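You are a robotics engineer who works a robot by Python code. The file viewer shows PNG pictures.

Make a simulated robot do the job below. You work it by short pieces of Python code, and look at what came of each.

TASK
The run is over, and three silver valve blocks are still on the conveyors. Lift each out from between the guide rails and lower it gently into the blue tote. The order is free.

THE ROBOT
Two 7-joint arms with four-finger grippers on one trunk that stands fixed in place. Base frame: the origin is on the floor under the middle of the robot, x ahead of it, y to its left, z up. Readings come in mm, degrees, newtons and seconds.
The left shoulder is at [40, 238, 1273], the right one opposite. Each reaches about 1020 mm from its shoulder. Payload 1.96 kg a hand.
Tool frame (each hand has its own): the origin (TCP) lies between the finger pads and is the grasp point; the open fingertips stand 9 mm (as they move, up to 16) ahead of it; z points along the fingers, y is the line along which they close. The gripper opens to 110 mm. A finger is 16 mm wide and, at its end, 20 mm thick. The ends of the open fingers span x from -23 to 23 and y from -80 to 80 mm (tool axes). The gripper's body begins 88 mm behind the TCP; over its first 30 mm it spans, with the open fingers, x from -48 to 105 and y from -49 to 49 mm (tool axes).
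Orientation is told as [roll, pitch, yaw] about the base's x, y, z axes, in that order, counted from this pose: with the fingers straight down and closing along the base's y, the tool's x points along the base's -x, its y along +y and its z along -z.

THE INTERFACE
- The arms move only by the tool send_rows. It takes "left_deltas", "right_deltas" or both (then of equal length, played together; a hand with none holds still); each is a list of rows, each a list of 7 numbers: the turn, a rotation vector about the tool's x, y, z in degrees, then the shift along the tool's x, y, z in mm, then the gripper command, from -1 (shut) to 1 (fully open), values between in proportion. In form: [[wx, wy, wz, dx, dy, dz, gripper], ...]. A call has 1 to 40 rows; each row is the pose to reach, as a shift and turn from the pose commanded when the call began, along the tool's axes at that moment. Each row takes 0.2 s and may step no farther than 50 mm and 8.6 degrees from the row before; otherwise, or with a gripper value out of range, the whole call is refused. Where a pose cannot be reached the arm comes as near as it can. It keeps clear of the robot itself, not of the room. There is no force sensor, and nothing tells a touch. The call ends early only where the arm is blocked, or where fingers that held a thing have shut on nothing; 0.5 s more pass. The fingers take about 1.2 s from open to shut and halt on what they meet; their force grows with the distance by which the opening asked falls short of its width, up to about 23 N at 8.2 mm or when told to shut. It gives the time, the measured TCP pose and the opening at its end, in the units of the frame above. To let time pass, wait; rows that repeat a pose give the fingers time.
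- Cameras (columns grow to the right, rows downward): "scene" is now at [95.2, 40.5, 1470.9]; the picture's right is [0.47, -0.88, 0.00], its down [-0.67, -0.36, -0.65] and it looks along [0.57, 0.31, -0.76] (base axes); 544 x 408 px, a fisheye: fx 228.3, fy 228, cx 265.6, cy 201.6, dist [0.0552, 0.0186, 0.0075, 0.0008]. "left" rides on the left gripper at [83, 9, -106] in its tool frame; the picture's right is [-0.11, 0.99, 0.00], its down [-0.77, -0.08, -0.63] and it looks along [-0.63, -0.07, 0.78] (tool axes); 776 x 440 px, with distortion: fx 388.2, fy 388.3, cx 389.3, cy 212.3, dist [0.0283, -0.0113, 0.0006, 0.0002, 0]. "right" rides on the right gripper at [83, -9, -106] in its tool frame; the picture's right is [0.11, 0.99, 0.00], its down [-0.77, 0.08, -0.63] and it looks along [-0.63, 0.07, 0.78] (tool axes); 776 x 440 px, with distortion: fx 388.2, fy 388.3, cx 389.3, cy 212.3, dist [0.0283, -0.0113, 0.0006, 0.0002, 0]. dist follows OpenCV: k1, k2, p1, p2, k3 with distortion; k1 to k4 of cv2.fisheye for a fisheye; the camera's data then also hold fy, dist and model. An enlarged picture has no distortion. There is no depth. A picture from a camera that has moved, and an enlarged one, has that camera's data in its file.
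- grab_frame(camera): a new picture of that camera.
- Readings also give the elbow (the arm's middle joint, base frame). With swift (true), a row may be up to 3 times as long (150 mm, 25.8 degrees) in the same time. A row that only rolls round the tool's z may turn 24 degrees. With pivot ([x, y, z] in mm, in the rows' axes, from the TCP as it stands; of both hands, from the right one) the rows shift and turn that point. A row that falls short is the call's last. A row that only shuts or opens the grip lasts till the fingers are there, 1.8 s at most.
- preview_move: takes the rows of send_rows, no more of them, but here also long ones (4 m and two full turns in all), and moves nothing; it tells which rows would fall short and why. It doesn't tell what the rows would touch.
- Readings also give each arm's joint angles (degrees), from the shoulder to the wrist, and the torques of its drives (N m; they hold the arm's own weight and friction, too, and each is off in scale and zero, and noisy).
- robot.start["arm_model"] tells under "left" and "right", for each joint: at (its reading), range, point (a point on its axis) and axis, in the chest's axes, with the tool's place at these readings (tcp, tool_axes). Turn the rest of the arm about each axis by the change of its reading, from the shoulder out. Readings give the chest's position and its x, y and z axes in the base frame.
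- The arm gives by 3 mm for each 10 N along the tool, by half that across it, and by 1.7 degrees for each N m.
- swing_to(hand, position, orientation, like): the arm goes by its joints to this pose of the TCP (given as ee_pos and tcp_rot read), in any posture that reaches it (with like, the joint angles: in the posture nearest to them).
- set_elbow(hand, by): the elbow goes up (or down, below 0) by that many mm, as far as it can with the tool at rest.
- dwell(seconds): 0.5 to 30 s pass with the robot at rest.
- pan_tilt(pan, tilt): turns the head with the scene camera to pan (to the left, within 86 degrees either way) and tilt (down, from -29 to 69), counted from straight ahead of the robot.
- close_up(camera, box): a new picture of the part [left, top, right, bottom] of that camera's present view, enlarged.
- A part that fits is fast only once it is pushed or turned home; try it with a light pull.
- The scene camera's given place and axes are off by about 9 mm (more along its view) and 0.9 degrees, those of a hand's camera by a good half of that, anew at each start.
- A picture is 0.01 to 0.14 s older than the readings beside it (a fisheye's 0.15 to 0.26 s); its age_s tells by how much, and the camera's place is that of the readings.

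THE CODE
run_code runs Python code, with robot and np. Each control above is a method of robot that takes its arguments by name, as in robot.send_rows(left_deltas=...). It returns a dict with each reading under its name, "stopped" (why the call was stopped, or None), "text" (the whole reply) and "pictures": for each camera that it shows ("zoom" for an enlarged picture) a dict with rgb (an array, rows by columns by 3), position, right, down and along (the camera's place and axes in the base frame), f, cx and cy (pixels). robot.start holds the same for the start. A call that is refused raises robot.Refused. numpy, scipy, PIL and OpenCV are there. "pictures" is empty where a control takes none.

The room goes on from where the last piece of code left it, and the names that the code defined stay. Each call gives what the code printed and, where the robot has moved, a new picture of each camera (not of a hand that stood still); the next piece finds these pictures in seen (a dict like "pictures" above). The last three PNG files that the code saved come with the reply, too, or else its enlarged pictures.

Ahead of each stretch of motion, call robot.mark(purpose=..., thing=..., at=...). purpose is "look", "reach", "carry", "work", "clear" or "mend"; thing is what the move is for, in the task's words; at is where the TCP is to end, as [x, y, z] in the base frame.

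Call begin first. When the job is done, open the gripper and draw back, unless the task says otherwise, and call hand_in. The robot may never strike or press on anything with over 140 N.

Request:
begin()

```text
The code runs in /workdir/runs/start0.
time: 0.0
left_ee_pos: [467.6, 245.3, 1237.4]
left_tcp_rot: [-0.1, 0.0, 6.6]
left_width: 109.9
left_joint angles: [110.3, 49.6, -84.9, 118.3, -113.1, 126.6, -146.7]
left_joint torques: [26.94, -5.12, 11.11, -2.45, 0.03, -0.27, -0.32]
left_elbow: [332.4, 550.8, 1385.8]
right_ee_pos: [430.4, -123.5, 1283.3]
right_tcp_rot: [0.0, 0.0, 6.4]
right_width: 110.0
right_joint angles: [140.3, 30.9, -114.7, 117.8, -77.3, 91.7, -141.1]
right_joint torques: [16.0, -2.94, 6.81, -8.24, 0.1, 0.01, -0.21]
right_elbow: [305.4, -442.0, 1567.2]
chest position: [2.3, 0.5, 1272.9]
chest axes: [[1.0, 0.0, 0.0], [0.0, 1.0, 0.0], [0.0, 0.0, 1.0]]
head pan, tilt: [28.3, 49.8]
at 0 s; pictures: scene, right, left
```

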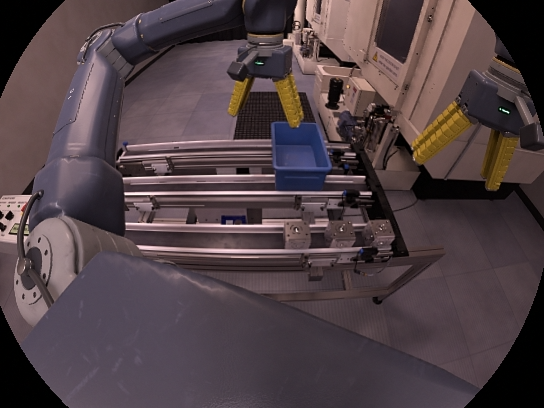

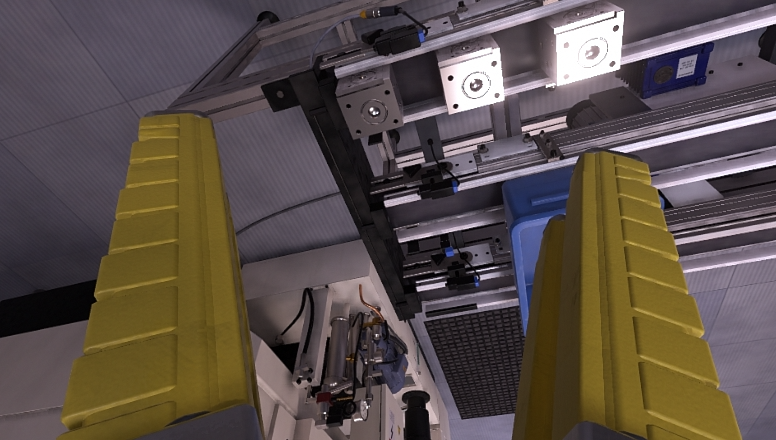

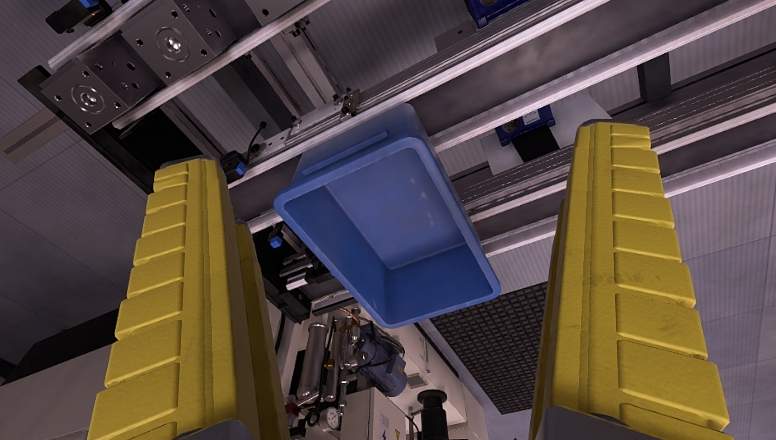

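```python
import pickle, json
print(robot.start.keys())
print(robot.start['arm_model'])
for k,p in robot.start['pictures'].items():
    print(k,{a:b for a,b in p.items() if a!='rgb'})
z1=robot.close_up(camera='scene',box=[265,195,415,295])
print(z1['text'])
z2=robot.close_up(camera='scene',box=[240,105,380,210])
z3=robot.close_up(camera='right',box=[310,0,650,200])
```

```text
dict_keys(['stopped', 'text', 'time', 'left_ee_pos', 'left_tcp_rot', 'left_width', 'left_joint angles', 'left_joint torques', 'left_elbow', 'right_ee_pos', 'right_tcp_rot', 'right_width', 'right_joint angles', 'right_joint torques', 'right_elbow', 'chest position', 'chest axes', 'head pan, tilt', 'pictures', 'arm_model'])
{'left': {'at': [110.3, 49.56, -84.95, 118.29, -113.12, 126.58, -146.74], 'range': [[-66.0, 170.0], [-23.0, 147.0], [-147.0, 147.0], [2.0, 144.0], [-164.0, 164.0], [-164.0, 164.0], [-172.0, 172.0]], 'point': [[40.0, 161.1, 0.0], [40.0, 238.3, 0.0], [120.8, 339.4, 29.9], [331.7, 553.7, 111.0], [394.3, 463.6, 144.7], [466.9, 246.5, 190.9], [466.9, 246.4, 135.9]], 'axis': [[0.0, -1.0, 0.0], [-0.3469, 0.0, 0.9379], [-0.6083, -0.7611, -0.225], [0.4085, -0.0571, -0.911], [-0.3109, 0.9296, -0.1977], [0.3891, 0.7743, 0.4991], [0.0004, 0.0012, 1.0]], 'slides': [False, False, False, False, False, False, False], 'tcp': [466.8, 246.2, -37.0], 'tool_axes': [[-0.9934, -0.1145, 0.0006], [-0.1145, 0.9934, -0.0012], [-0.0004, -0.0012, -1.0]]}, 'right': {'at': [140.3, 30.91, -114.73, 117.78, -77.26, 91.72, -141.13], 'range': [[-66.0, 170.0], [-23.0, 147.0], [-147.0, 147.0], [2.0, 144.0], [-164.0, 164.0], [-164.0, 164.0], [-172.0, 172.0]], 'point': [[40.0, -161.1, 0.0], [40.0, -238.3, 0.0], [112.8, -306.5, 87.6], [303.1, -439.8, 295.1], [360.9, -340.7, 291.0], [429.3, -123.8, 238.1], [429.3, -123.7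, 183.1]], 'axis': [[0.0, -1.0, 0.0], [0.7694, 0.0, -0.6388], [0.5481, -0.5136, 0.6601], [-0.5615, 0.3589, 0.7455], [0.2929, 0.9289, -0.2266], [-0.6143, 0.6102, -0.5003], [0.0011, 0.0008, -1.0]], 'slides': [False, False, False, False, False, False, False], 'tcp': [429.5, -123.6, 10.2], 'tool_axes': [[-0.9938, -0.111, -0.0011], [-0.111, 0.9938, 0.0007], [0.0011, 0.0008, -1.0]]}}
scene {'position': array([  95.2,   40.5, 1470.9]), 'right': array([ 0.4742, -0.8804,  0.    ]), 'down': array([-0.6726, -0.3623, -0.6453]), 'along': array([ 0.5681,  0.306 , -0.764 ]), 'f': 228.3, 'cx': 265.6, 'cy': 201.6, 'fy': 228.0, 'dist': array([0.0552, 0.0186, 0.0075, 0.0008]), 'model': 'fisheye', 'age_s': 0.199}
right {'position': array([ 347.8, -142.1, 1388.3]), 'right': array([-0.2154,  0.9765,  0.0013]), 'down': array([0.7588, 0.1665, 0.6297]), 'along': array([ 0.6146,  0.1366, -0.7769]), 'f': 388.2, 'cx': 389.3, 'cy': 212.3, 'fy': 388.3, 'dist': array([ 0.0283, -0.0113,  0.0006,  0.0002,  0.    ]), 'model': 'radial', 'age_s': 0.108}
left {'position': array([ 383.3,  244.9, 1342.4]), 'right': array([-6.9e-03,  1.0e+00, -5.0e-04]), 'down': array([0.7775, 0.0056, 0.6289]), 'along': array([ 0.6289,  0.0039, -0.7775]), 'f': 388.2, 'cx': 389.3, 'cy': 212.3, 'fy': 388.3, 'dist': array([ 0.0283, -0.0113,  0.0006,  0.0002,  0.    ]), 'model': 'radial', 'age_s': 0.086}
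3.04 times; it has an f, cx and cy of its own
at 0 s; pictures: 002_zoom.png, 003_zoom.png, 004_zoom.png
```

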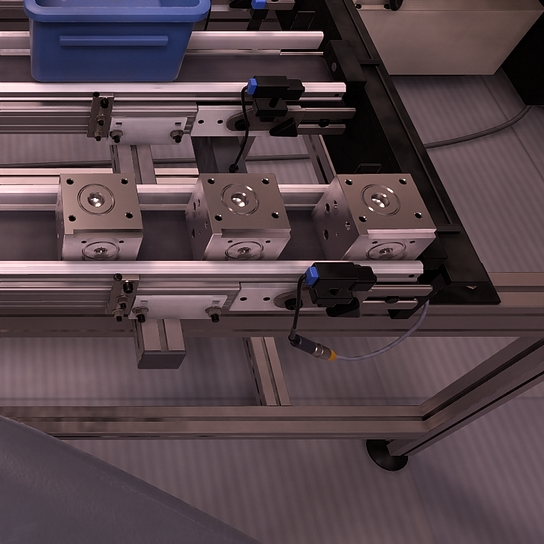

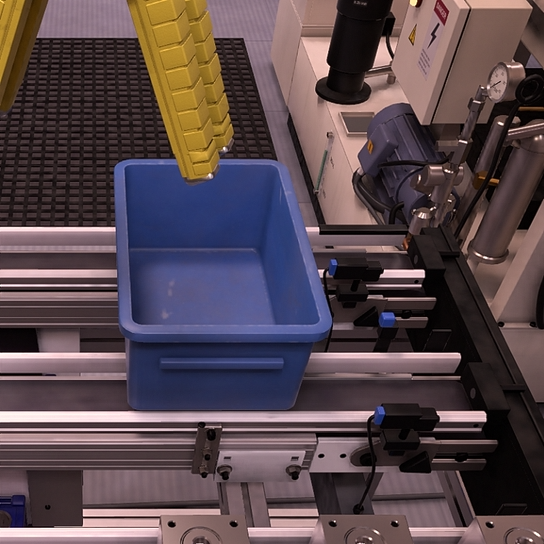

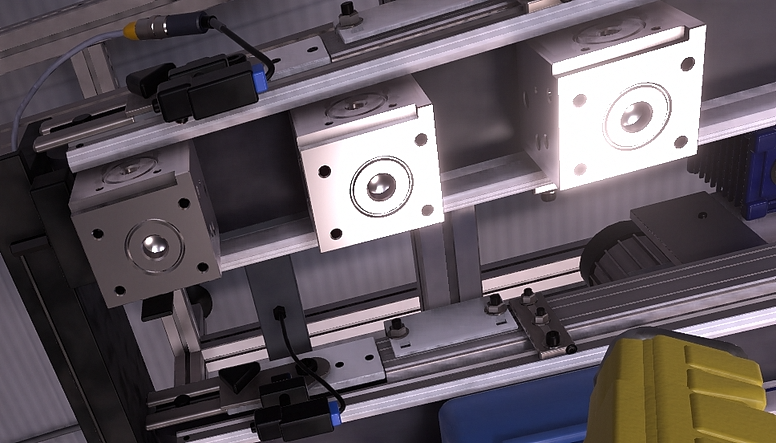

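```python
from PIL import Image
import cv2
def info(p): return {a:(np.round(b,4).tolist() if isinstance(b,np.ndarray) else b) for a,b in p.items() if a!='rgb'}
Z={}
Z['s1']=z1['pictures']['zoom'];Z['s2']=z2['pictures']['zoom'];Z['r1']=z3['pictures']['zoom']
Z['s3']=robot.close_up(camera='scene',box=[275,180,400,290])['pictures']['zoom']
Z['l1']=robot.close_up(camera='left',box=[20,0,300,160])['pictures']['zoom']
Z['l2']=robot.close_up(camera='left',box=[200,90,600,340])['pictures']['zoom']
for k in Z: print(k,Z[k]['rgb'].shape,info(Z[k]))
```

```text
s1 (544, 544, 3) {'position': [95.2, 40.5, 1470.9], 'right': [0.4742, -0.8804, 0.0], 'down': [-0.6726, -0.3623, -0.6453], 'along': [0.5681, 0.306, -0.764], 'f': 694.7, 'cx': 1.6, 'cy': 113.5, 'age_s': 0.199}
s2 (544, 544, 3) {'position': [95.2, 40.5, 1470.9], 'right': [0.4742, -0.8804, 0.0], 'down': [-0.6726, -0.3623, -0.6453], 'along': [0.5681, 0.306, -0.764], 'f': 792.3, 'cx': 93.8, 'cy': 446.4, 'age_s': 0.199}
r1 (443, 776, 3) {'position': [347.8, -142.1, 1388.3], 'right': [-0.2154, 0.9765, 0.0013], 'down': [0.7588, 0.1665, 0.6297], 'along': [0.6146, 0.1366, -0.7769], 'f': 865.6, 'cx': 188.5, 'cy': 469.8, 'age_s': 0.108}
s3 (544, 544, 3) {'position': [95.2, 40.5, 1470.9], 'right': [0.4742, -0.8804, 0.0], 'down': [-0.6726, -0.3623, -0.6453], 'along': [0.5681, 0.306, -0.764], 'f': 850.3, 'cx': -35.2, 'cy': 125.8, 'age_s': 0.199}
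l1 (443, 776, 3) {'position': [383.3, 244.9, 1342.4], 'right': [-0.0069, 1.0, -0.0005], 'down': [0.7775, 0.0056, 0.6289], 'along': [0.6289, 0.0039, -0.7775], 'f': 1080.1, 'cx': 1017.0, 'cy': 586.2, 'age_s': 0.086}
l2 (443, 776, 3) {'position': [383.3, 244.9, 1342.4], 'right': [-0.0069, 1.0, -0.0005], 'down': [0.7775, 0.0056, 0.6289], 'along': [0.6289, 0.0039, -0.7775], 'f': 689.3, 'cx': 369.4, 'cy': 216.6, 'age_s': 0.086}
at 0 s; pictures: 005_zoom.png, 006_zoom.png, 007_zoom.png
```

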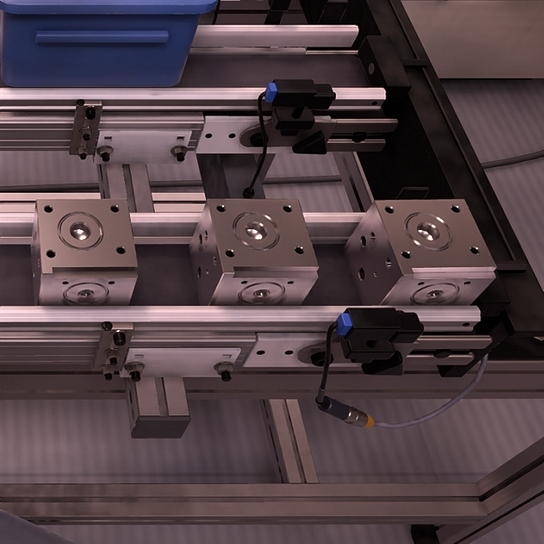

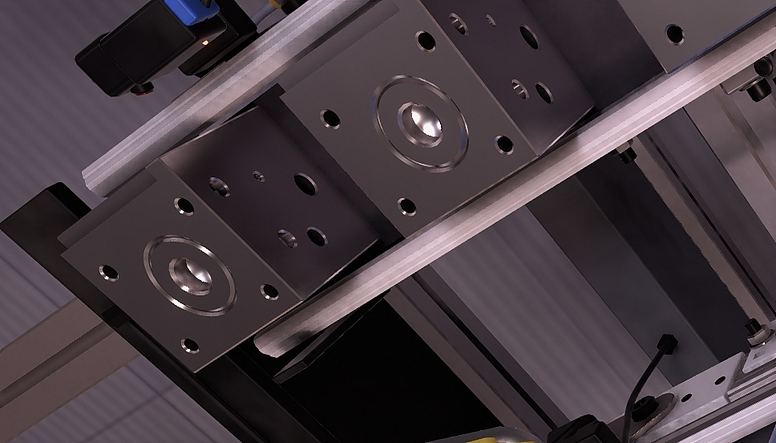

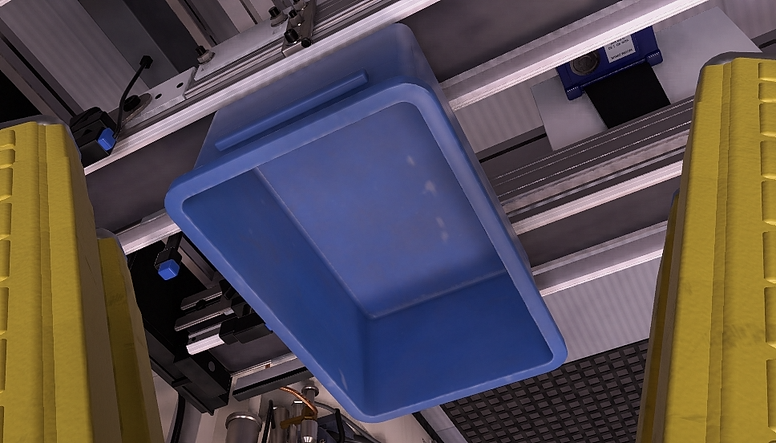

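```python
def ray(p,uv):
    u,v=uv
    x=(u-p['cx'])/p['f']; y=(v-p['cy'])/p.get('fy',p['f'])
    if 'dist' in p and p.get('model'):
        K=np.array([[p['f'],0,p['cx']],[0,p['fy'],p['cy']],[0,0,1.]])
        pt=np.array([[[u,v]]],float)
        if p['model']=='fisheye': x,y=cv2.fisheye.undistortPoints(pt,K,np.array(p['dist'],float))[0,0]
        else: x,y=cv2.undistortPoints(pt,K,np.array(p['dist'],float))[0,0]
    d=np.array(p['right'])*x+np.array(p['down'])*y+np.array(p['along'])
    return np.array(p['position'],float),d/np.linalg.norm(d)
def tri(obs):
    A=np.zeros((3,3));b=np.zeros(3);rs=[]
    for p,uv in obs:
        o,d=ray(p,uv);M=np.eye(3)-np.outer(d,d);A+=M;b+=M@o;rs.append((o,M))
    X=np.linalg.solve(A,b)
    return X,[round(float(np.linalg.norm(M@(X-o))),1) for o,M in rs]
def onz(p,uv,z):
    o,d=ray(p,uv);return o+d*(z-o[2])/d[2]
def proj(p,X):
    v=np.array(X,float)-p['position'];c=np.array([v@p['right'],v@p['down'],v@p['along']])
    if 'dist' in p and p.get('model'):
        K=np.array([[p['f'],0,p['cx']],[0,p['fy'],p['cy']],[0,0,1.]])
        if p['model']=='fisheye': return cv2.fisheye.projectPoints(c.reshape(1,1,3),np.zeros(3),np.zeros(3),K,np.array(p['dist'],float))[0].ravel()
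        return cv2.projectPoints(c.reshape(1,1,3),np.zeros(3),np.zeros(3),K,np.array(p['dist'],float))[0].ravel()
    return np.array([p['cx']+p['f']*c[0]/c[2],p['cy']+p['f']*c[1]/c[2]])
np.set_printoptions(precision=1,suppress=True)
H={'A':dict(nl=dict(s3=(51,254),r1=(687,64)),nr=dict(s3=(120,250),r1=(579,100)),fl=dict(s3=(46,208),r1=(680,142)),fr=dict(s3=(114,208),r1=(579,169),l1=(675,34))),
'B':dict(nl=dict(s3=(229,253),r1=(421,140),l1=(426,41)),nr=dict(s3=(299,250),r1=(324,171),l1=(330,119)),fl=dict(s3=(222,208),r1=(427,210),l1=(505,144)),fr=dict(s3=(287,208),r1=(336,233),l1=(407,206))),
'C':dict(nl=dict(s3=(406,254),r1=(184,203),l1=(184,205)),nr=dict(s3=(475,250),r1=(97,233),l1=(108,272)),fl=dict(s3=(389,210),r1=(203,267),l1=(269,292)),fr=dict(s3=(456,208),r1=(120,291),l1=(190,346)))}
for b in H:
    for h in H[b]:
        o=H[b][h]
        print(b,h,*tri([(Z[k],uv) for k,uv in o.items()]), *(tri([(Z[k],o[k]) for k in('r1','l1')]) if 'l1' in o else ''))
print('tote')
T=dict(nl=dict(s2=(122,336),l2=(425,88)),nr=dict(s2=(330,336),l2=(166,195)),fl=dict(s2=(116,162),l2=(566,362)),fr=dict(s2=(284,162),l2=(364,421)))
for h,o in T.items(): print(h,*tri([(Z[k],uv) for k,uv in o.items()]))
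print('floor fr',*tri([(Z['s2'],(258,249)),(Z['l2'],(370,318))]))
print('spot',*tri([(Z['s2'],(168,292)),(Z['l2'],(430,187))]))
```

```text
A nl [412.2 135.3 926.2] [10.1, 10.1]
A nr [440.1  91.5 925.2] [10.4, 10.4]
A fl [448.8 156.  923.5] [10.8, 10.8]
A fr [477.8 116.2 911.3] [12.0, 11.0, 5.3] [476.4 116.2 893.5] [2.3, 2.3]
B nl [481.5  23.8 910.3] [11.9, 10.4, 5.7] [480.   21.3 893.5] [1.8, 1.8]
B nr [509.4 -22.6 909.8] [12.2, 10.5, 5.7] [508.6 -26.5 893. ] [1.8, 1.8]
B fl [518.1  41.9 910.5] [12.3, 10.3, 6.1] [517.5  40.3 893.5] [1.8, 1.8]
B fr [542.8  -4.4 910.1] [12.5, 10.5, 5.7] [542.8  -7.7 893.4] [1.8, 1.8]
C nl [543.7 -95.1 909.9] [12.6, 10.3, 6.4] [ 544.1 -101.2  892.5] [1.2, 1.2]
C nr [ 572.5 -140.9  909.5] [12.7, 10.3, 6.5] [ 573.8 -148.5  891.9] [1.1, 1.1]
C fl [580.2 -76.  909.4] [12.1, 9.8, 5.6] [581.2 -81.1 893.7] [1.5, 1.5]
C fr [ 606.3 -122.1  909.7] [12.6, 9.8, 6.3] [ 608.2 -128.5  893.2] [1.0, 1.0]
tote
nl [576.9 275.2 989.1] [3.8, 3.8]
nr [659.6 110.6 989.2] [7.1, 7.1]
fl [ 777.3  385.7 1025.6] [4.5, 4.5]
fr [899.4 240.4 997.7] [8.9, 8.9]
floor fr [872.2 244.7 900.8] [7.6, 7.6]
spot [671.5 279.7 966.1] [11.7, 11.7]
at 0 s; pictures: none, as the robot has not moved
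```

```python
def zoom(name,cam,box):
    Z[name]=robot.close_up(camera=cam,box=box)['pictures']['zoom']; Z[name]['cam']=cam
    print(name,Z[name]['f'],Z[name]['cx'],Z[name]['cy'])
for k in Z: Z[k]['cam']={'s':'scene','r':'right','l':'left'}[k[0]]
zoom('s4','scene',[275,200,345,270])
zoom('s5','scene',[335,200,405,270])
zoom('s6','scene',[262,118,338,194])
```

```text
s4 1659.3 -68.6 13.5
s5 1405.2 -438.4 36.0
s6 1516.2 27.2 594.6
at 0 s; pictures: 008_zoom.png, 009_zoom.png, 010_zoom.png
```

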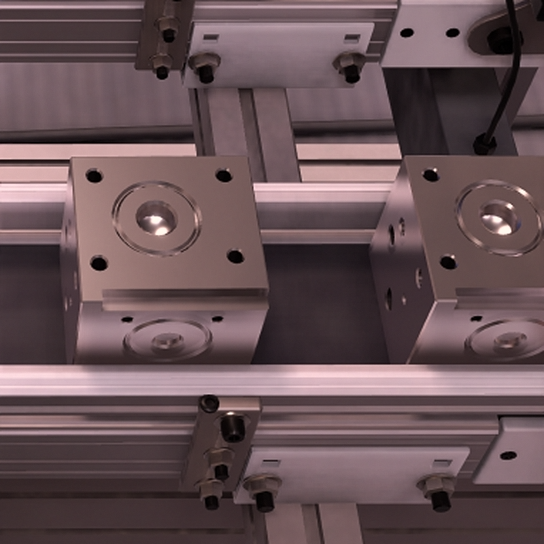

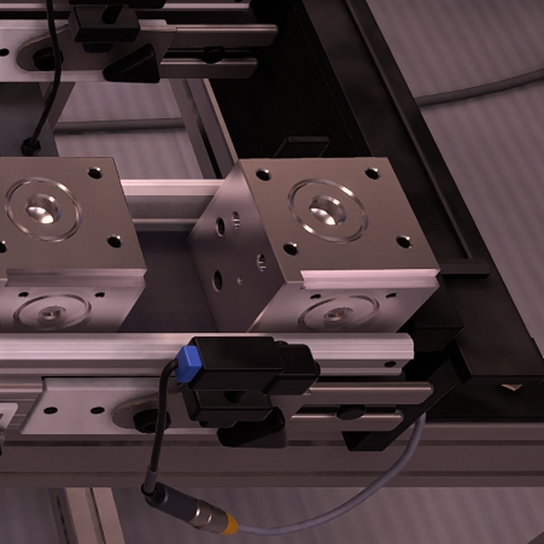

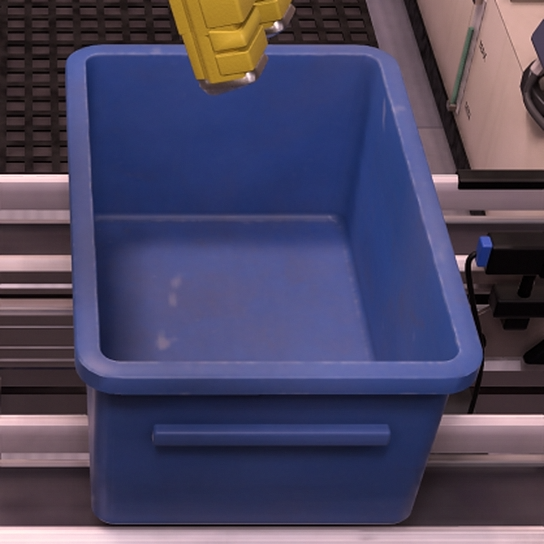

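```python
zoom('r2','right',[320,20,520,150])
zoom('r3','right',[480,0,660,100])
zoom('r4','right',[360,120,620,300])
```

```text
r2 1330.0 283.4 655.1
r3 1697.4 -393.3 924.4
r4 956.5 142.4 226.9
at 0 s; pictures: 011_zoom.png, 012_zoom.png, 013_zoom.png
```

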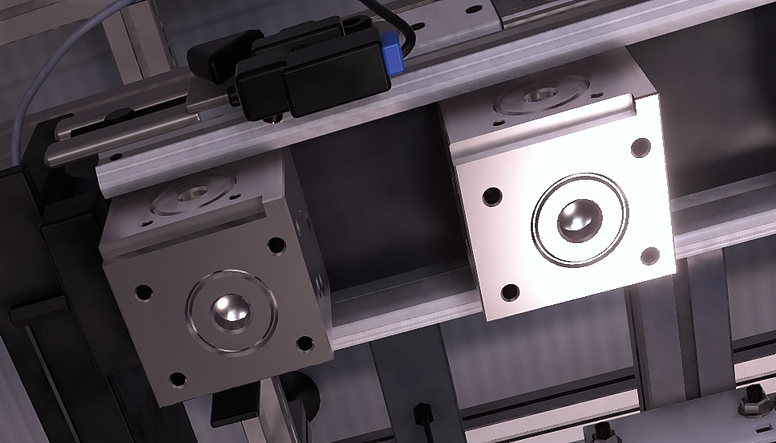

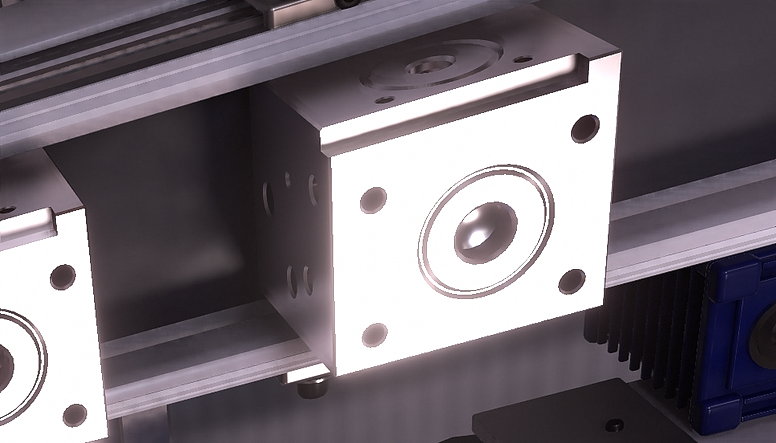

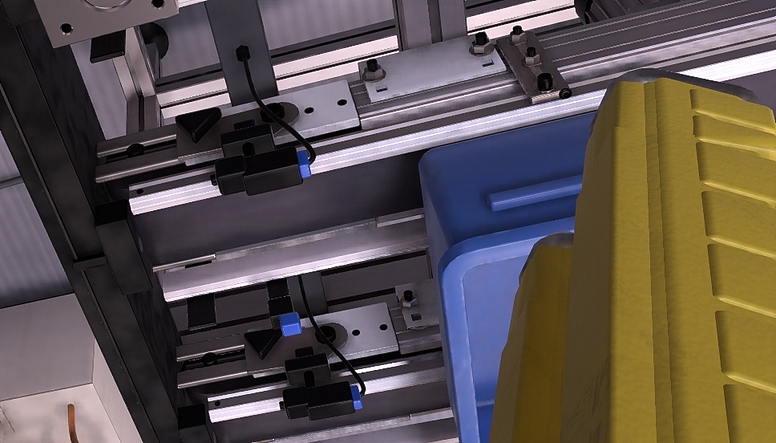

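```python
zoom('l3','left',[200,70,440,210])
zoom('l4','left',[250,190,520,340])
zoom('l5','left',[100,0,360,130])
```

```text
l3 1231.7 606.0 449.7
l4 1119.3 400.2 69.9
l5 1173.3 864.0 662.9
at 0 s; pictures: 014_zoom.png, 015_zoom.png, 016_zoom.png
```

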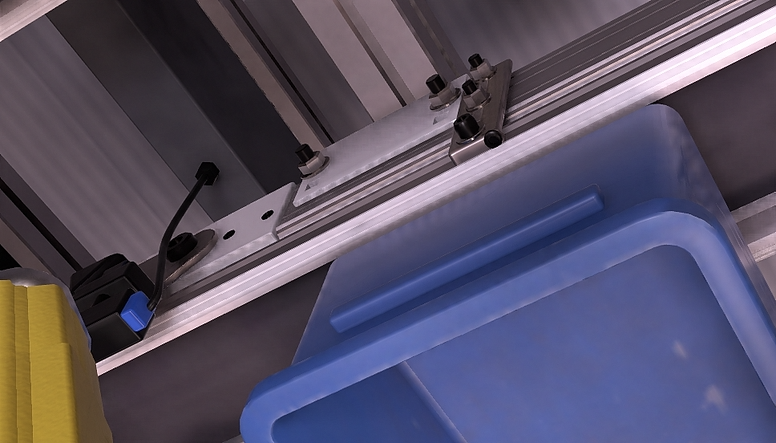

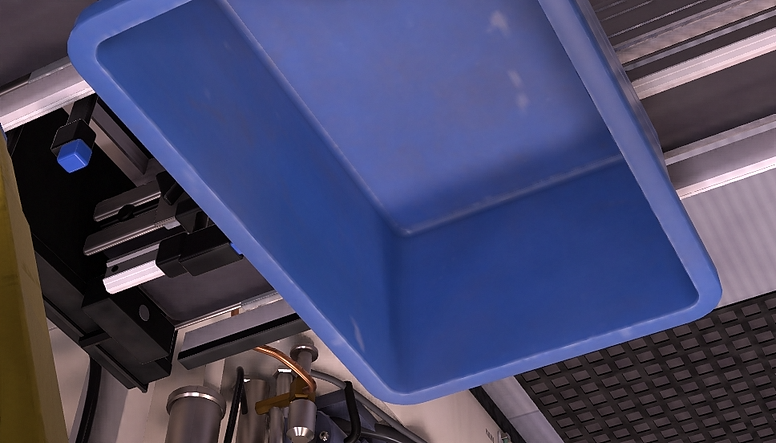

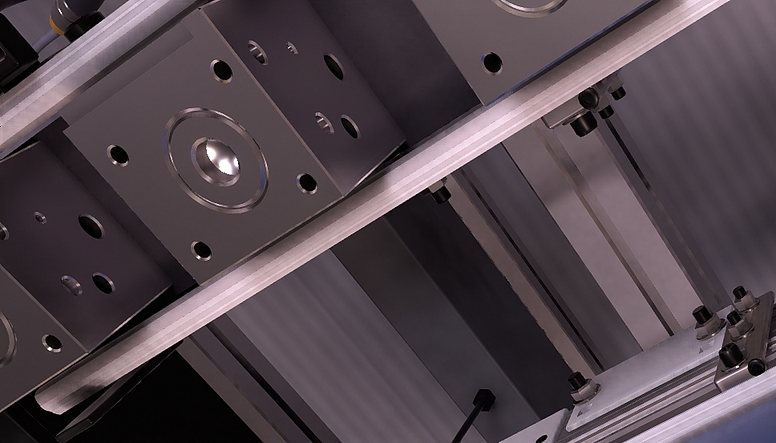

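```python
from scipy.spatial.transform import Rotation as Rot
from scipy.optimize import least_squares
OBS={
'Afl':dict(s4=(93.5,176.5),r3=(572,281.5)),'Afr':dict(s4=(223,175.5),r3=(375,334.5),l5=(492,63)),'Anl':dict(s4=(99,263),r3=(585,128.5)),'Anr':dict(s4=(235.5,256.5),r3=(373,200)),
'Bfl':dict(s4=(430.5,175.5),r2=(650,256),l5=(307,183.5)),'Bfr':dict(s5=(95,173),r2=(510,292.5),l5=(202,250)),'Bnl':dict(s4=(448,262),r2=(640.5,147.5),l5=(221,70.5)),'Bnr':dict(s5=(114.5,241),r2=(492,196.5),l5=(118,156)),
'Cfl':dict(s5=(263,175),r2=(305,343.5),l1=(269,292)),'Cfr':dict(s5=(372,173.5),r2=(177.5,379.5),l1=(190,346)),'Cnl':dict(s5=(290,247.5),r2=(277,245),l1=(184,205.5)),'Cnr':dict(s5=(404,241.5),r2=(143.5,292.5),l1=(108,272)),
'h1':dict(s4=(406.5,33),r4=(342,102),l3=(267,215)),'h2':dict(s4=(453,33),r4=(309,110),l3=(229,235)),
'knob':dict(s2=(387,317),r4=(291,328),l4=(73,157)),
'rh3':dict(r4=(217,405),l4=(115,268)),
'sp1':dict(s6=(164,341),l4=(498,21)),'sp2':dict(s6=(176,282),l4=(521,101)),'sp3':dict(s6=(173,298),l4=(515,78)),
'tfr':dict(s6=(338,219),l4=(405,233)),'wsp':dict(s6=(384,108),l4=(358,337)),
}
CAL={c:np.zeros(6) for c in('scene','left','right')}
def cor(p,cal=None):
    e=(cal or CAL)[p['cam']]
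    R=np.array([p['right'],p['down'],p['along']],float).T
    R2=R@Rot.from_rotvec(np.radians(e[3:])).as_matrix()
    q=dict(p);q['position']=np.array(p['position'])+R@e[:3];q['right'],q['down'],q['along']=R2.T
    return q
SIG={'scene':np.array([5,5,8,.55,.55,.55]),'left':np.array([3,3,4.5,.3,.3,.3]),'right':np.array([3,3,4.5,.3,.3,.3])}
EXTRA=[]
def BA():
    global PTS
    names=list(OBS);cams=list(CAL)
    x0=np.r_[np.concatenate([CAL[c] for c in cams]),np.concatenate([tri([(cor(Z[k]),uv) for k,uv in OBS[n].items()])[0] for n in names])]
    used=set(k for n in names for k in OBS[n])
    def f(x):
        cal={c:x[6*i:6*i+6] for i,c in enumerate(cams)};P=dict(zip(names,x[18:].reshape(-1,3)))
        C={k:cor(Z[k],cal) for k in used}
        r=[cal[c]/SIG[c] for c in cams]
        for n in names:
            for k,uv in OBS[n].items():
                s=max(1.0,Z[k]['f']/1000)*(1 if n[0] in 'ABCh' else 2)
                r.append((proj(C[k],P[n])-uv)/s)
        zs=np.array([P[n][2] for n in names if n[0] in 'ABC' and len(n)==3]);r.append((zs-zs.mean())/0.3)
        for e in EXTRA: r.append(e(cal,P))
        return np.concatenate(r)
    s=least_squares(f,x0)
    cov=np.linalg.inv(s.jac.T@s.jac);sd=np.sqrt(np.diag(cov))
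    for i,c in enumerate(cams): CAL[c]=s.x[6*i:6*i+6];print(c,np.round(CAL[c],2).tolist())
    PTS=dict(zip(names,s.x[18:].reshape(-1,3)))
    print('cost',s.cost,len(s.fun))
    for i,n in enumerate(names): print(n,PTS[n],sd[18+3*i:21+3*i])
BA()
zoom('s7','scene',[215,55,315,135])
zoom('s8','scene',[400,100,530,200])
```

```text
scene [-3.4, 9.42, -8.05, -0.52, -0.06, 0.16]
left [-1.86, 1.37, -1.53, 0.01, -0.02, -0.19]
right [1.68, 2.51, 4.79, -0.15, -0.04, 0.22]
cost 8.301394396742054 138
Afl [452.2 161.9 902.3] [3.3 2.7 6.4]
Afr [477.7 115.  902.3] [3.4 2.5 6.4]
Anl [415.3 142.7 902.3] [3.1 2.6 6.4]
Anr [443.9  96.3 902.3] [3.2 2.5 6.4]
Bfl [518.4  39.9 902.3] [3.7 2.5 6.4]
Bfr [543.3  -7.2 902.3] [3.9 2.7 6.4]
Bnl [481.1  21.1 902.3] [3.4 2.5 6.3]
Bnr [509.5 -25.5 902.3] [3.7 2.7 6.3]
Cfl [580.9 -79.6 902.3] [4.3 3.2 6.4]
Cfr [ 606.9 -126.   902.3] [4.6 3.6 6.4]
Cnl [543.9 -98.6 902.4] [4.  3.3 6.4]
Cnr [ 572.9 -144.9  902.3] [4.3 3.7 6.4]
h1 [675.1  78.  802.4] [5.6 2.8 8.2]
h2 [686.6  57.1 802.2] [5.8 2.9 8.2]
knob [803.4  68.6 903.8] [7.2 3.  7.2]
rh3 [954.1  58.  851.3] [9.8 3.5 8.5]
sp1 [734.7 296.6 868.3] [ 8.9  4.4 10.7]
sp2 [790.5 313.4 867.4] [10.9  4.9 11.7]
sp3 [773.2 308.4 868.6] [10.2  4.7 11.4]
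tfr [905.7 249.6 861.5] [13.4  4.2 11.9]
wsp [863.3 224.2 975. ] [11.2  3.6  8.6]
s7 1085.6 275.2 833.5
s8 435.0 -283.2 432.6
at 0 s; pictures: 017_zoom.png, 018_zoom.png
```

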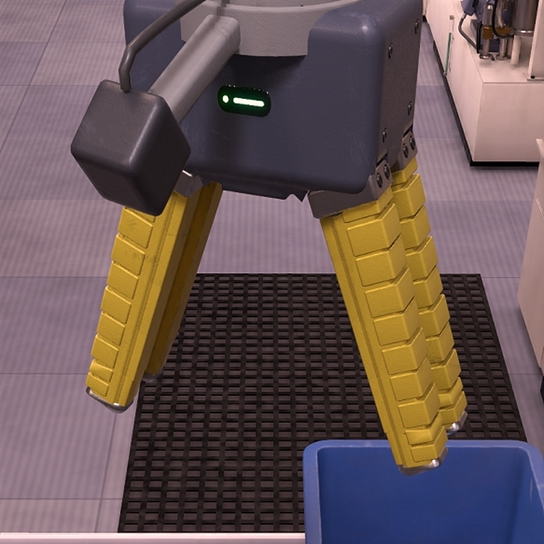

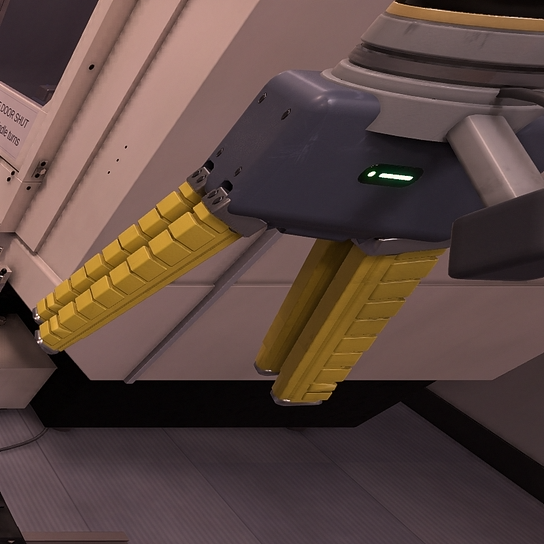

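```python
R0=np.array([[-1,0,0],[0,1,0],[0,0,-1.]])
def Rtool(rpy): return Rot.from_euler('xyz',rpy,degrees=True).as_matrix()@R0
def overlay(name,pts,fn,cal=True,lines=(),sc=1):
    p=cor(Z[name]) if cal else Z[name]
    im=cv2.resize(np.ascontiguousarray(p['rgb']),None,fx=sc,fy=sc,interpolation=cv2.INTER_CUBIC)
    P=lambda X:tuple(int(round((t+.5)*sc-.5)) for t in proj(p,X))
    for X in pts: cv2.circle(im,P(X),3,(255,0,0),1)
    for a,b in lines: cv2.line(im,P(a),P(b),(0,255,0),1,cv2.LINE_AA)
    Image.fromarray(im).save(fn)
st=robot.start
for h,n in(('left','s7'),('right','s8')):
    R=Rtool(st[h+'_tcp_rot']);t=np.array(st[h+'_ee_pos']);L=[]
    for sy in(1,-1):
        for sx in(1,-1):
            c=[t+R@np.array([sx*x,sy*y,z]) for x,y,z in((7,58,9),(23,58,9),(23,78,3),(7,78,3))]
            L+=[(c[i],c[(i+1)%4]) for i in range(4)]
    overlay(n,[t],f'ov_{h}.png',lines=L,sc=2)
cA,cB,cC=[np.mean([PTS[b+h] for h in('fl','fr','nl','nr')],0) for b in 'ABC']
u=(cA-cC);u/=np.linalg.norm(u);yaw=np.degrees(np.arctan2(-u[0],u[1]));print('yaw',yaw,cA,cB,cC)
for b in 'ABC':
    d=PTS[b+'fl']-PTS[b+'fr'];print(np.degrees(np.arctan2(-d[0],d[1])))
def cf(X,yaw=28.3):
    c,s=np.cos(np.radians(yaw)),np.sin(np.radians(yaw));return np.array([c*X[0]+s*X[1],-s*X[0]+c*X[1],X[2]])
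def bf(X,yaw=28.3): return cf(X,-yaw)
zt=cA[2]
for n,uvs in(('s4',[(71,157),(247,156),(81,301),(268,289)]),('r3',[(603,304),(335,375),(621,52),(330,156)]),('r2',[(675,274),(486,321),(659,94),(455,166)]),('r2',[(333,358),(160,407),(285,196),(103,265)]),('s5',[(239,158),(387,157),(287,281),(439,269)])):
    print(n,[cf(onz(cor(Z[n]),uv,zt)) for uv in uvs])
```

```text
yaw 28.105413590938735 [447.3 129.  902.3] [513.1   7.1 902.3] [ 576.1 -112.3  902.3]
28.52857290553391
27.977046545435535
29.248724621703772
s4 [array([484.6, -63.1, 902.3]), array([ 484.8, -136.2,  902.3]), array([416.6, -63.2, 902.3]), array([ 421.8, -136.6,  902.3])]
r3 [array([484. , -62.9, 902.3]), array([ 484.1, -136.4,  902.3]), array([416.1, -63.6, 902.3]), array([ 421.5, -136.8,  902.3])]
r2 [array([ 485.1, -202.3,  902.3]), array([ 484. , -275. ,  902.3]), array([ 416.9, -201.3,  902.3]), array([ 421.7, -274.7,  902.3])]
r2 [array([ 482.6, -336.3,  902.3]), array([ 484.1, -409.5,  902.3]), array([ 415.1, -336.7,  902.3]), array([ 421.2, -410.2,  902.3])]
s5 [array([ 483.4, -336.7,  902.3]), array([ 483.8, -409.3,  902.3]), array([ 415.1, -337.6,  902.3]), array([ 421.1, -409.7,  902.3])]
at 0 s; pictures: ov_left.png, ov_right.png
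```

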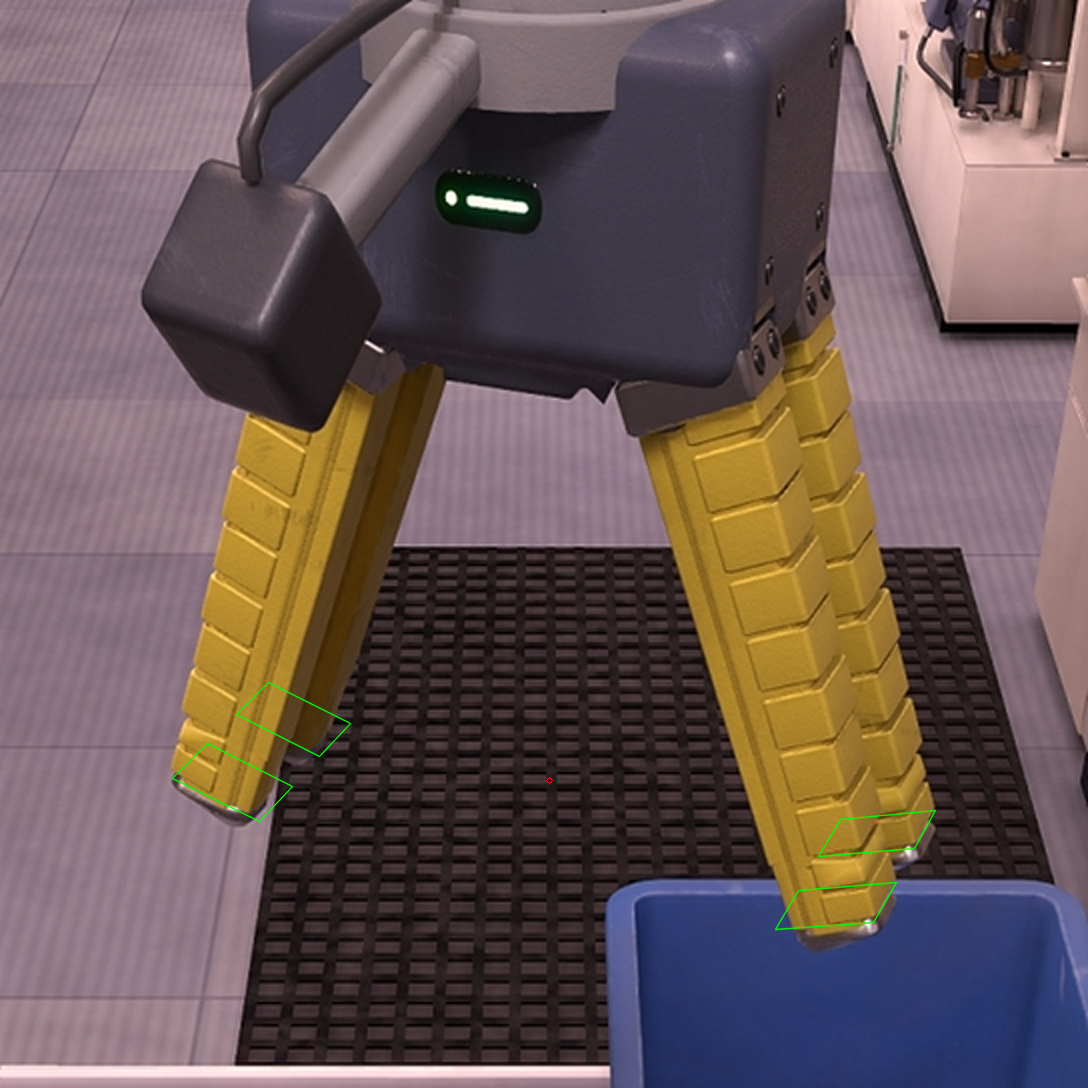

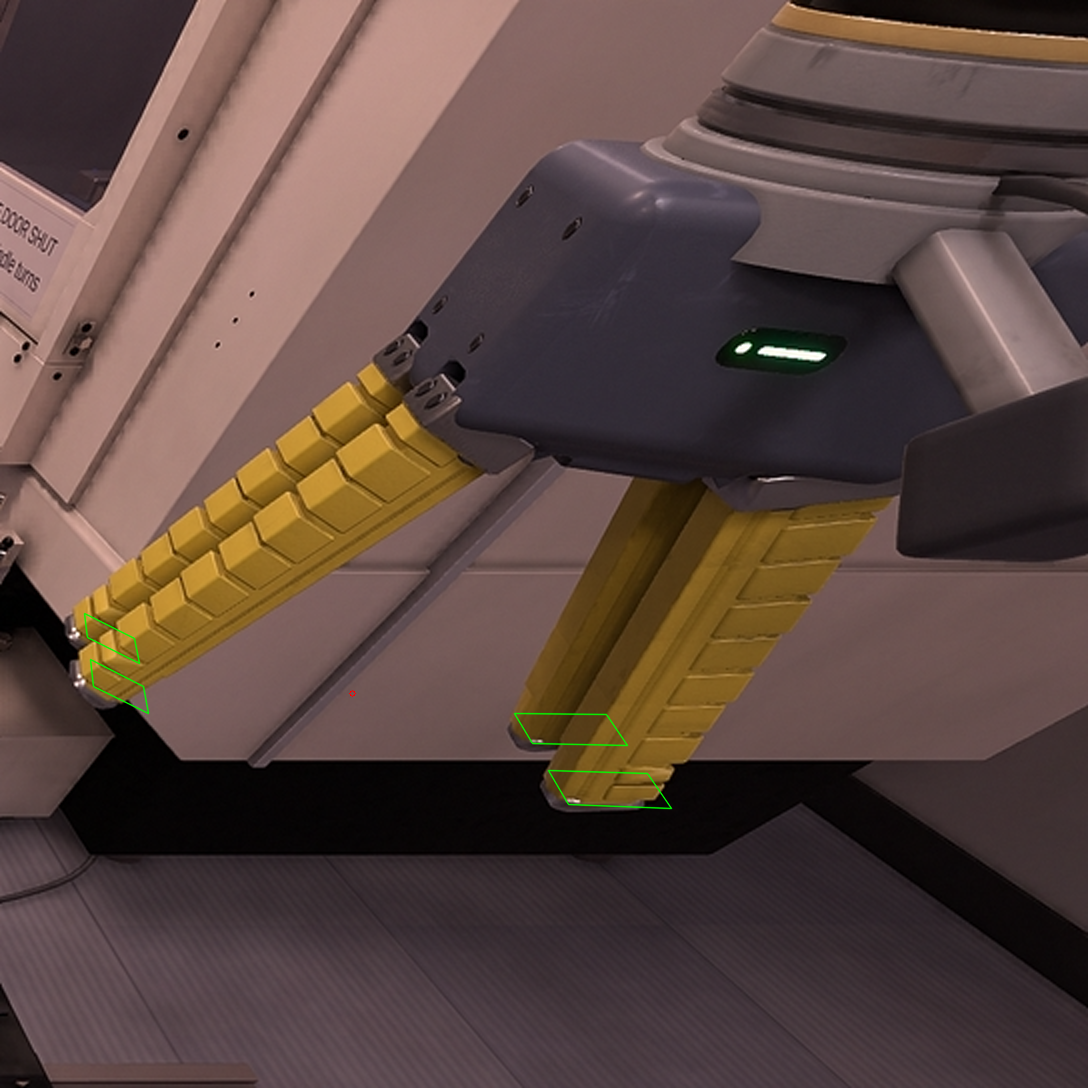

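```python
def T2(**o):
    X,r=tri([(cor(Z[k]),uv) for k,uv in o.items()]);return cf(X),r
def onplane(n,uv,ax,val):
    o,d=ray(cor(Z[n]),uv);o=cf(o);d=cf(d);return o+d*(val-o[ax])/d[ax]
print('B far-left bottom',onplane('l5',(407,143),1,-202), onplane('l5',(343,197),1,-202))
print('C far-left bottom',onplane('l5',(172,285),1,-336.5), onplane('l5',(88,353),1,-336.5), onplane('s5',(188,240),1,-336.5))
print('B',onplane('s4',(369,244),1,-202))
print('near rail end',T2(s5=(413,336),r2=(103,196),l1=(95,195)))
print('near rail hole',T2(s5=(390,364),r2=(116,157)))
print('sensor blue top',T2(s5=(190,353),r2=(396,59)))
print('tote inner rim corners')
print('nl',T2(s6=(104,358),l3=(682,247)))
print('nr',T2(s6=(457,357),l4=(97,49),r4=(467,273)))
print('fl',T2(s6=(88,57),l4=(697,300)))
print('fr',T2(s6=(378,56),l4=(393,392)))
print('rib',T2(s6=(153,433),l3=(602,203)),T2(s6=(389,433),l3=(335,325),r4=(493,205)))
print('floor',cf(PTS['tfr']),cf(PTS['sp1']),cf(PTS['sp2']))
zoom('s9','scene',[355,195,425,265])
zoom('r5','right',[280,40,420,170])
zoom('l6','left',[0,40,180,170])
```

```text
B far-left bottom [ 486.3 -202.   829.3] [ 485.  -202.   903.2]
C far-left bottom [ 483.7 -336.5  829.5] [ 483.5 -336.5  902. ] [ 482.  -336.5  828.5]
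B [ 487.6 -202.   828.8]
near rail end (array([ 408.6, -410.4,  862.2]), [1.0, 0.8, 0.3])
near rail hole (array([ 399.5, -402.1,  850.6]), [0.2, 0.2])
sensor blue top (array([ 382.7, -286.8,  894.5]), [0.4, 0.4])
tote inner rim corners
nl (array([648.5, -42.9, 978. ]), [0.2, 0.2])
nr (array([ 645. , -211.9,  981.1]), [0.7, 0.7, 0.5])
fl (array([909.4, -42.2, 982.9]), [0.5, 0.5])
fr (array([ 907.7, -213. ,  983.3]), [0.4, 0.4])
rib (array([641.1, -69.4, 934.9]), [0.7, 0.7]) (array([ 636.4, -185.6,  939.5]), [0.8, 0.9, 0.7])
floor [ 915.8 -209.7  861.5] [787.5 -87.2 868.3] [844.5 -98.8 867.4]
s9 1310.9 -536.7 78.6
r5 1328.3 522.0 586.7
l6 1334.3 1362.3 586.2
at 0 s; pictures: 019_zoom.png, 020_zoom.png, 021_zoom.png
```

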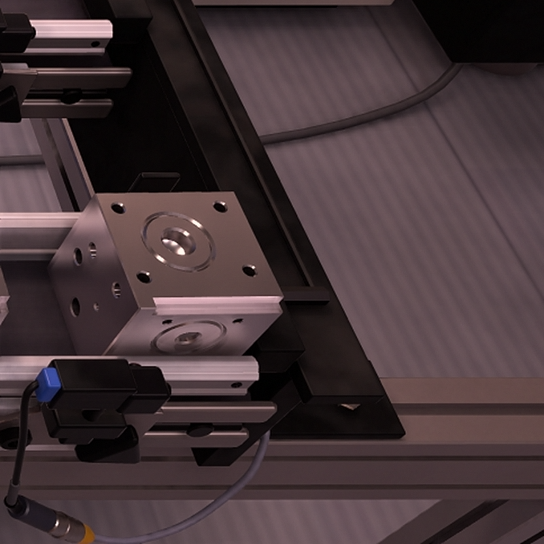

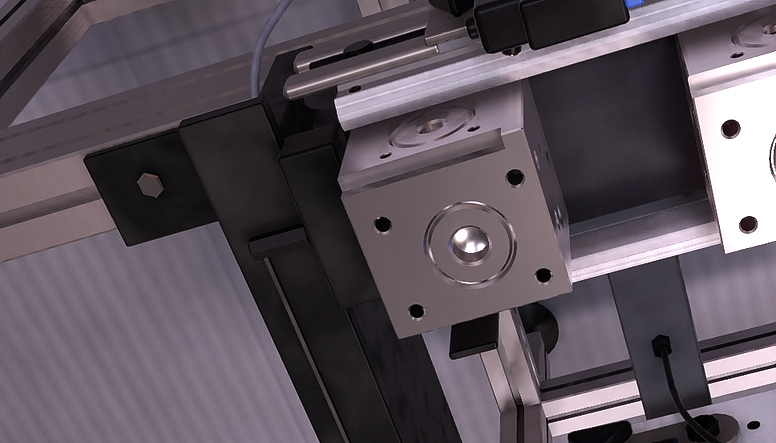

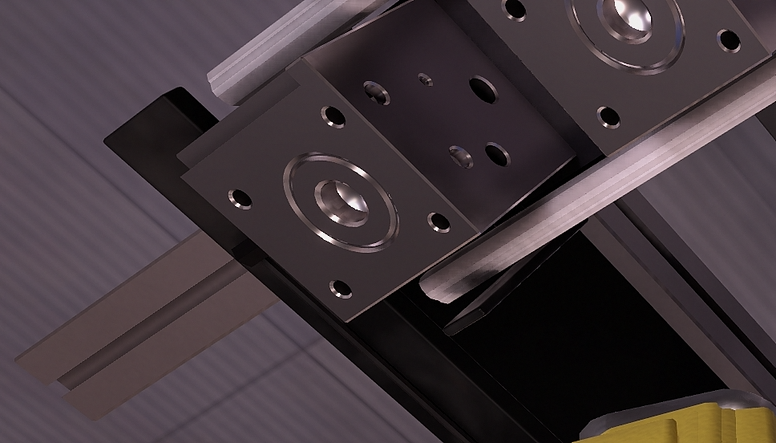

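```python
def bright(n,fn,g=0.45,sc=1.5,crop=None):
    im=Z[n]['rgb'].astype(float)/255
    im=(np.clip(im*1.5,0,1)**g*255).astype(np.uint8)
    if crop: im=im[crop[1]:crop[3],crop[0]:crop[2]]
    Image.fromarray(cv2.resize(im,None,fx=sc,fy=sc,interpolation=cv2.INTER_CUBIC)).save(fn)
bright('s9','b1.png',sc=2);bright('r5','b2.png',sc=2);bright('l6','b3.png',sc=2)
```

```text
at 0 s; pictures: b1.png, b2.png, b3.png
```

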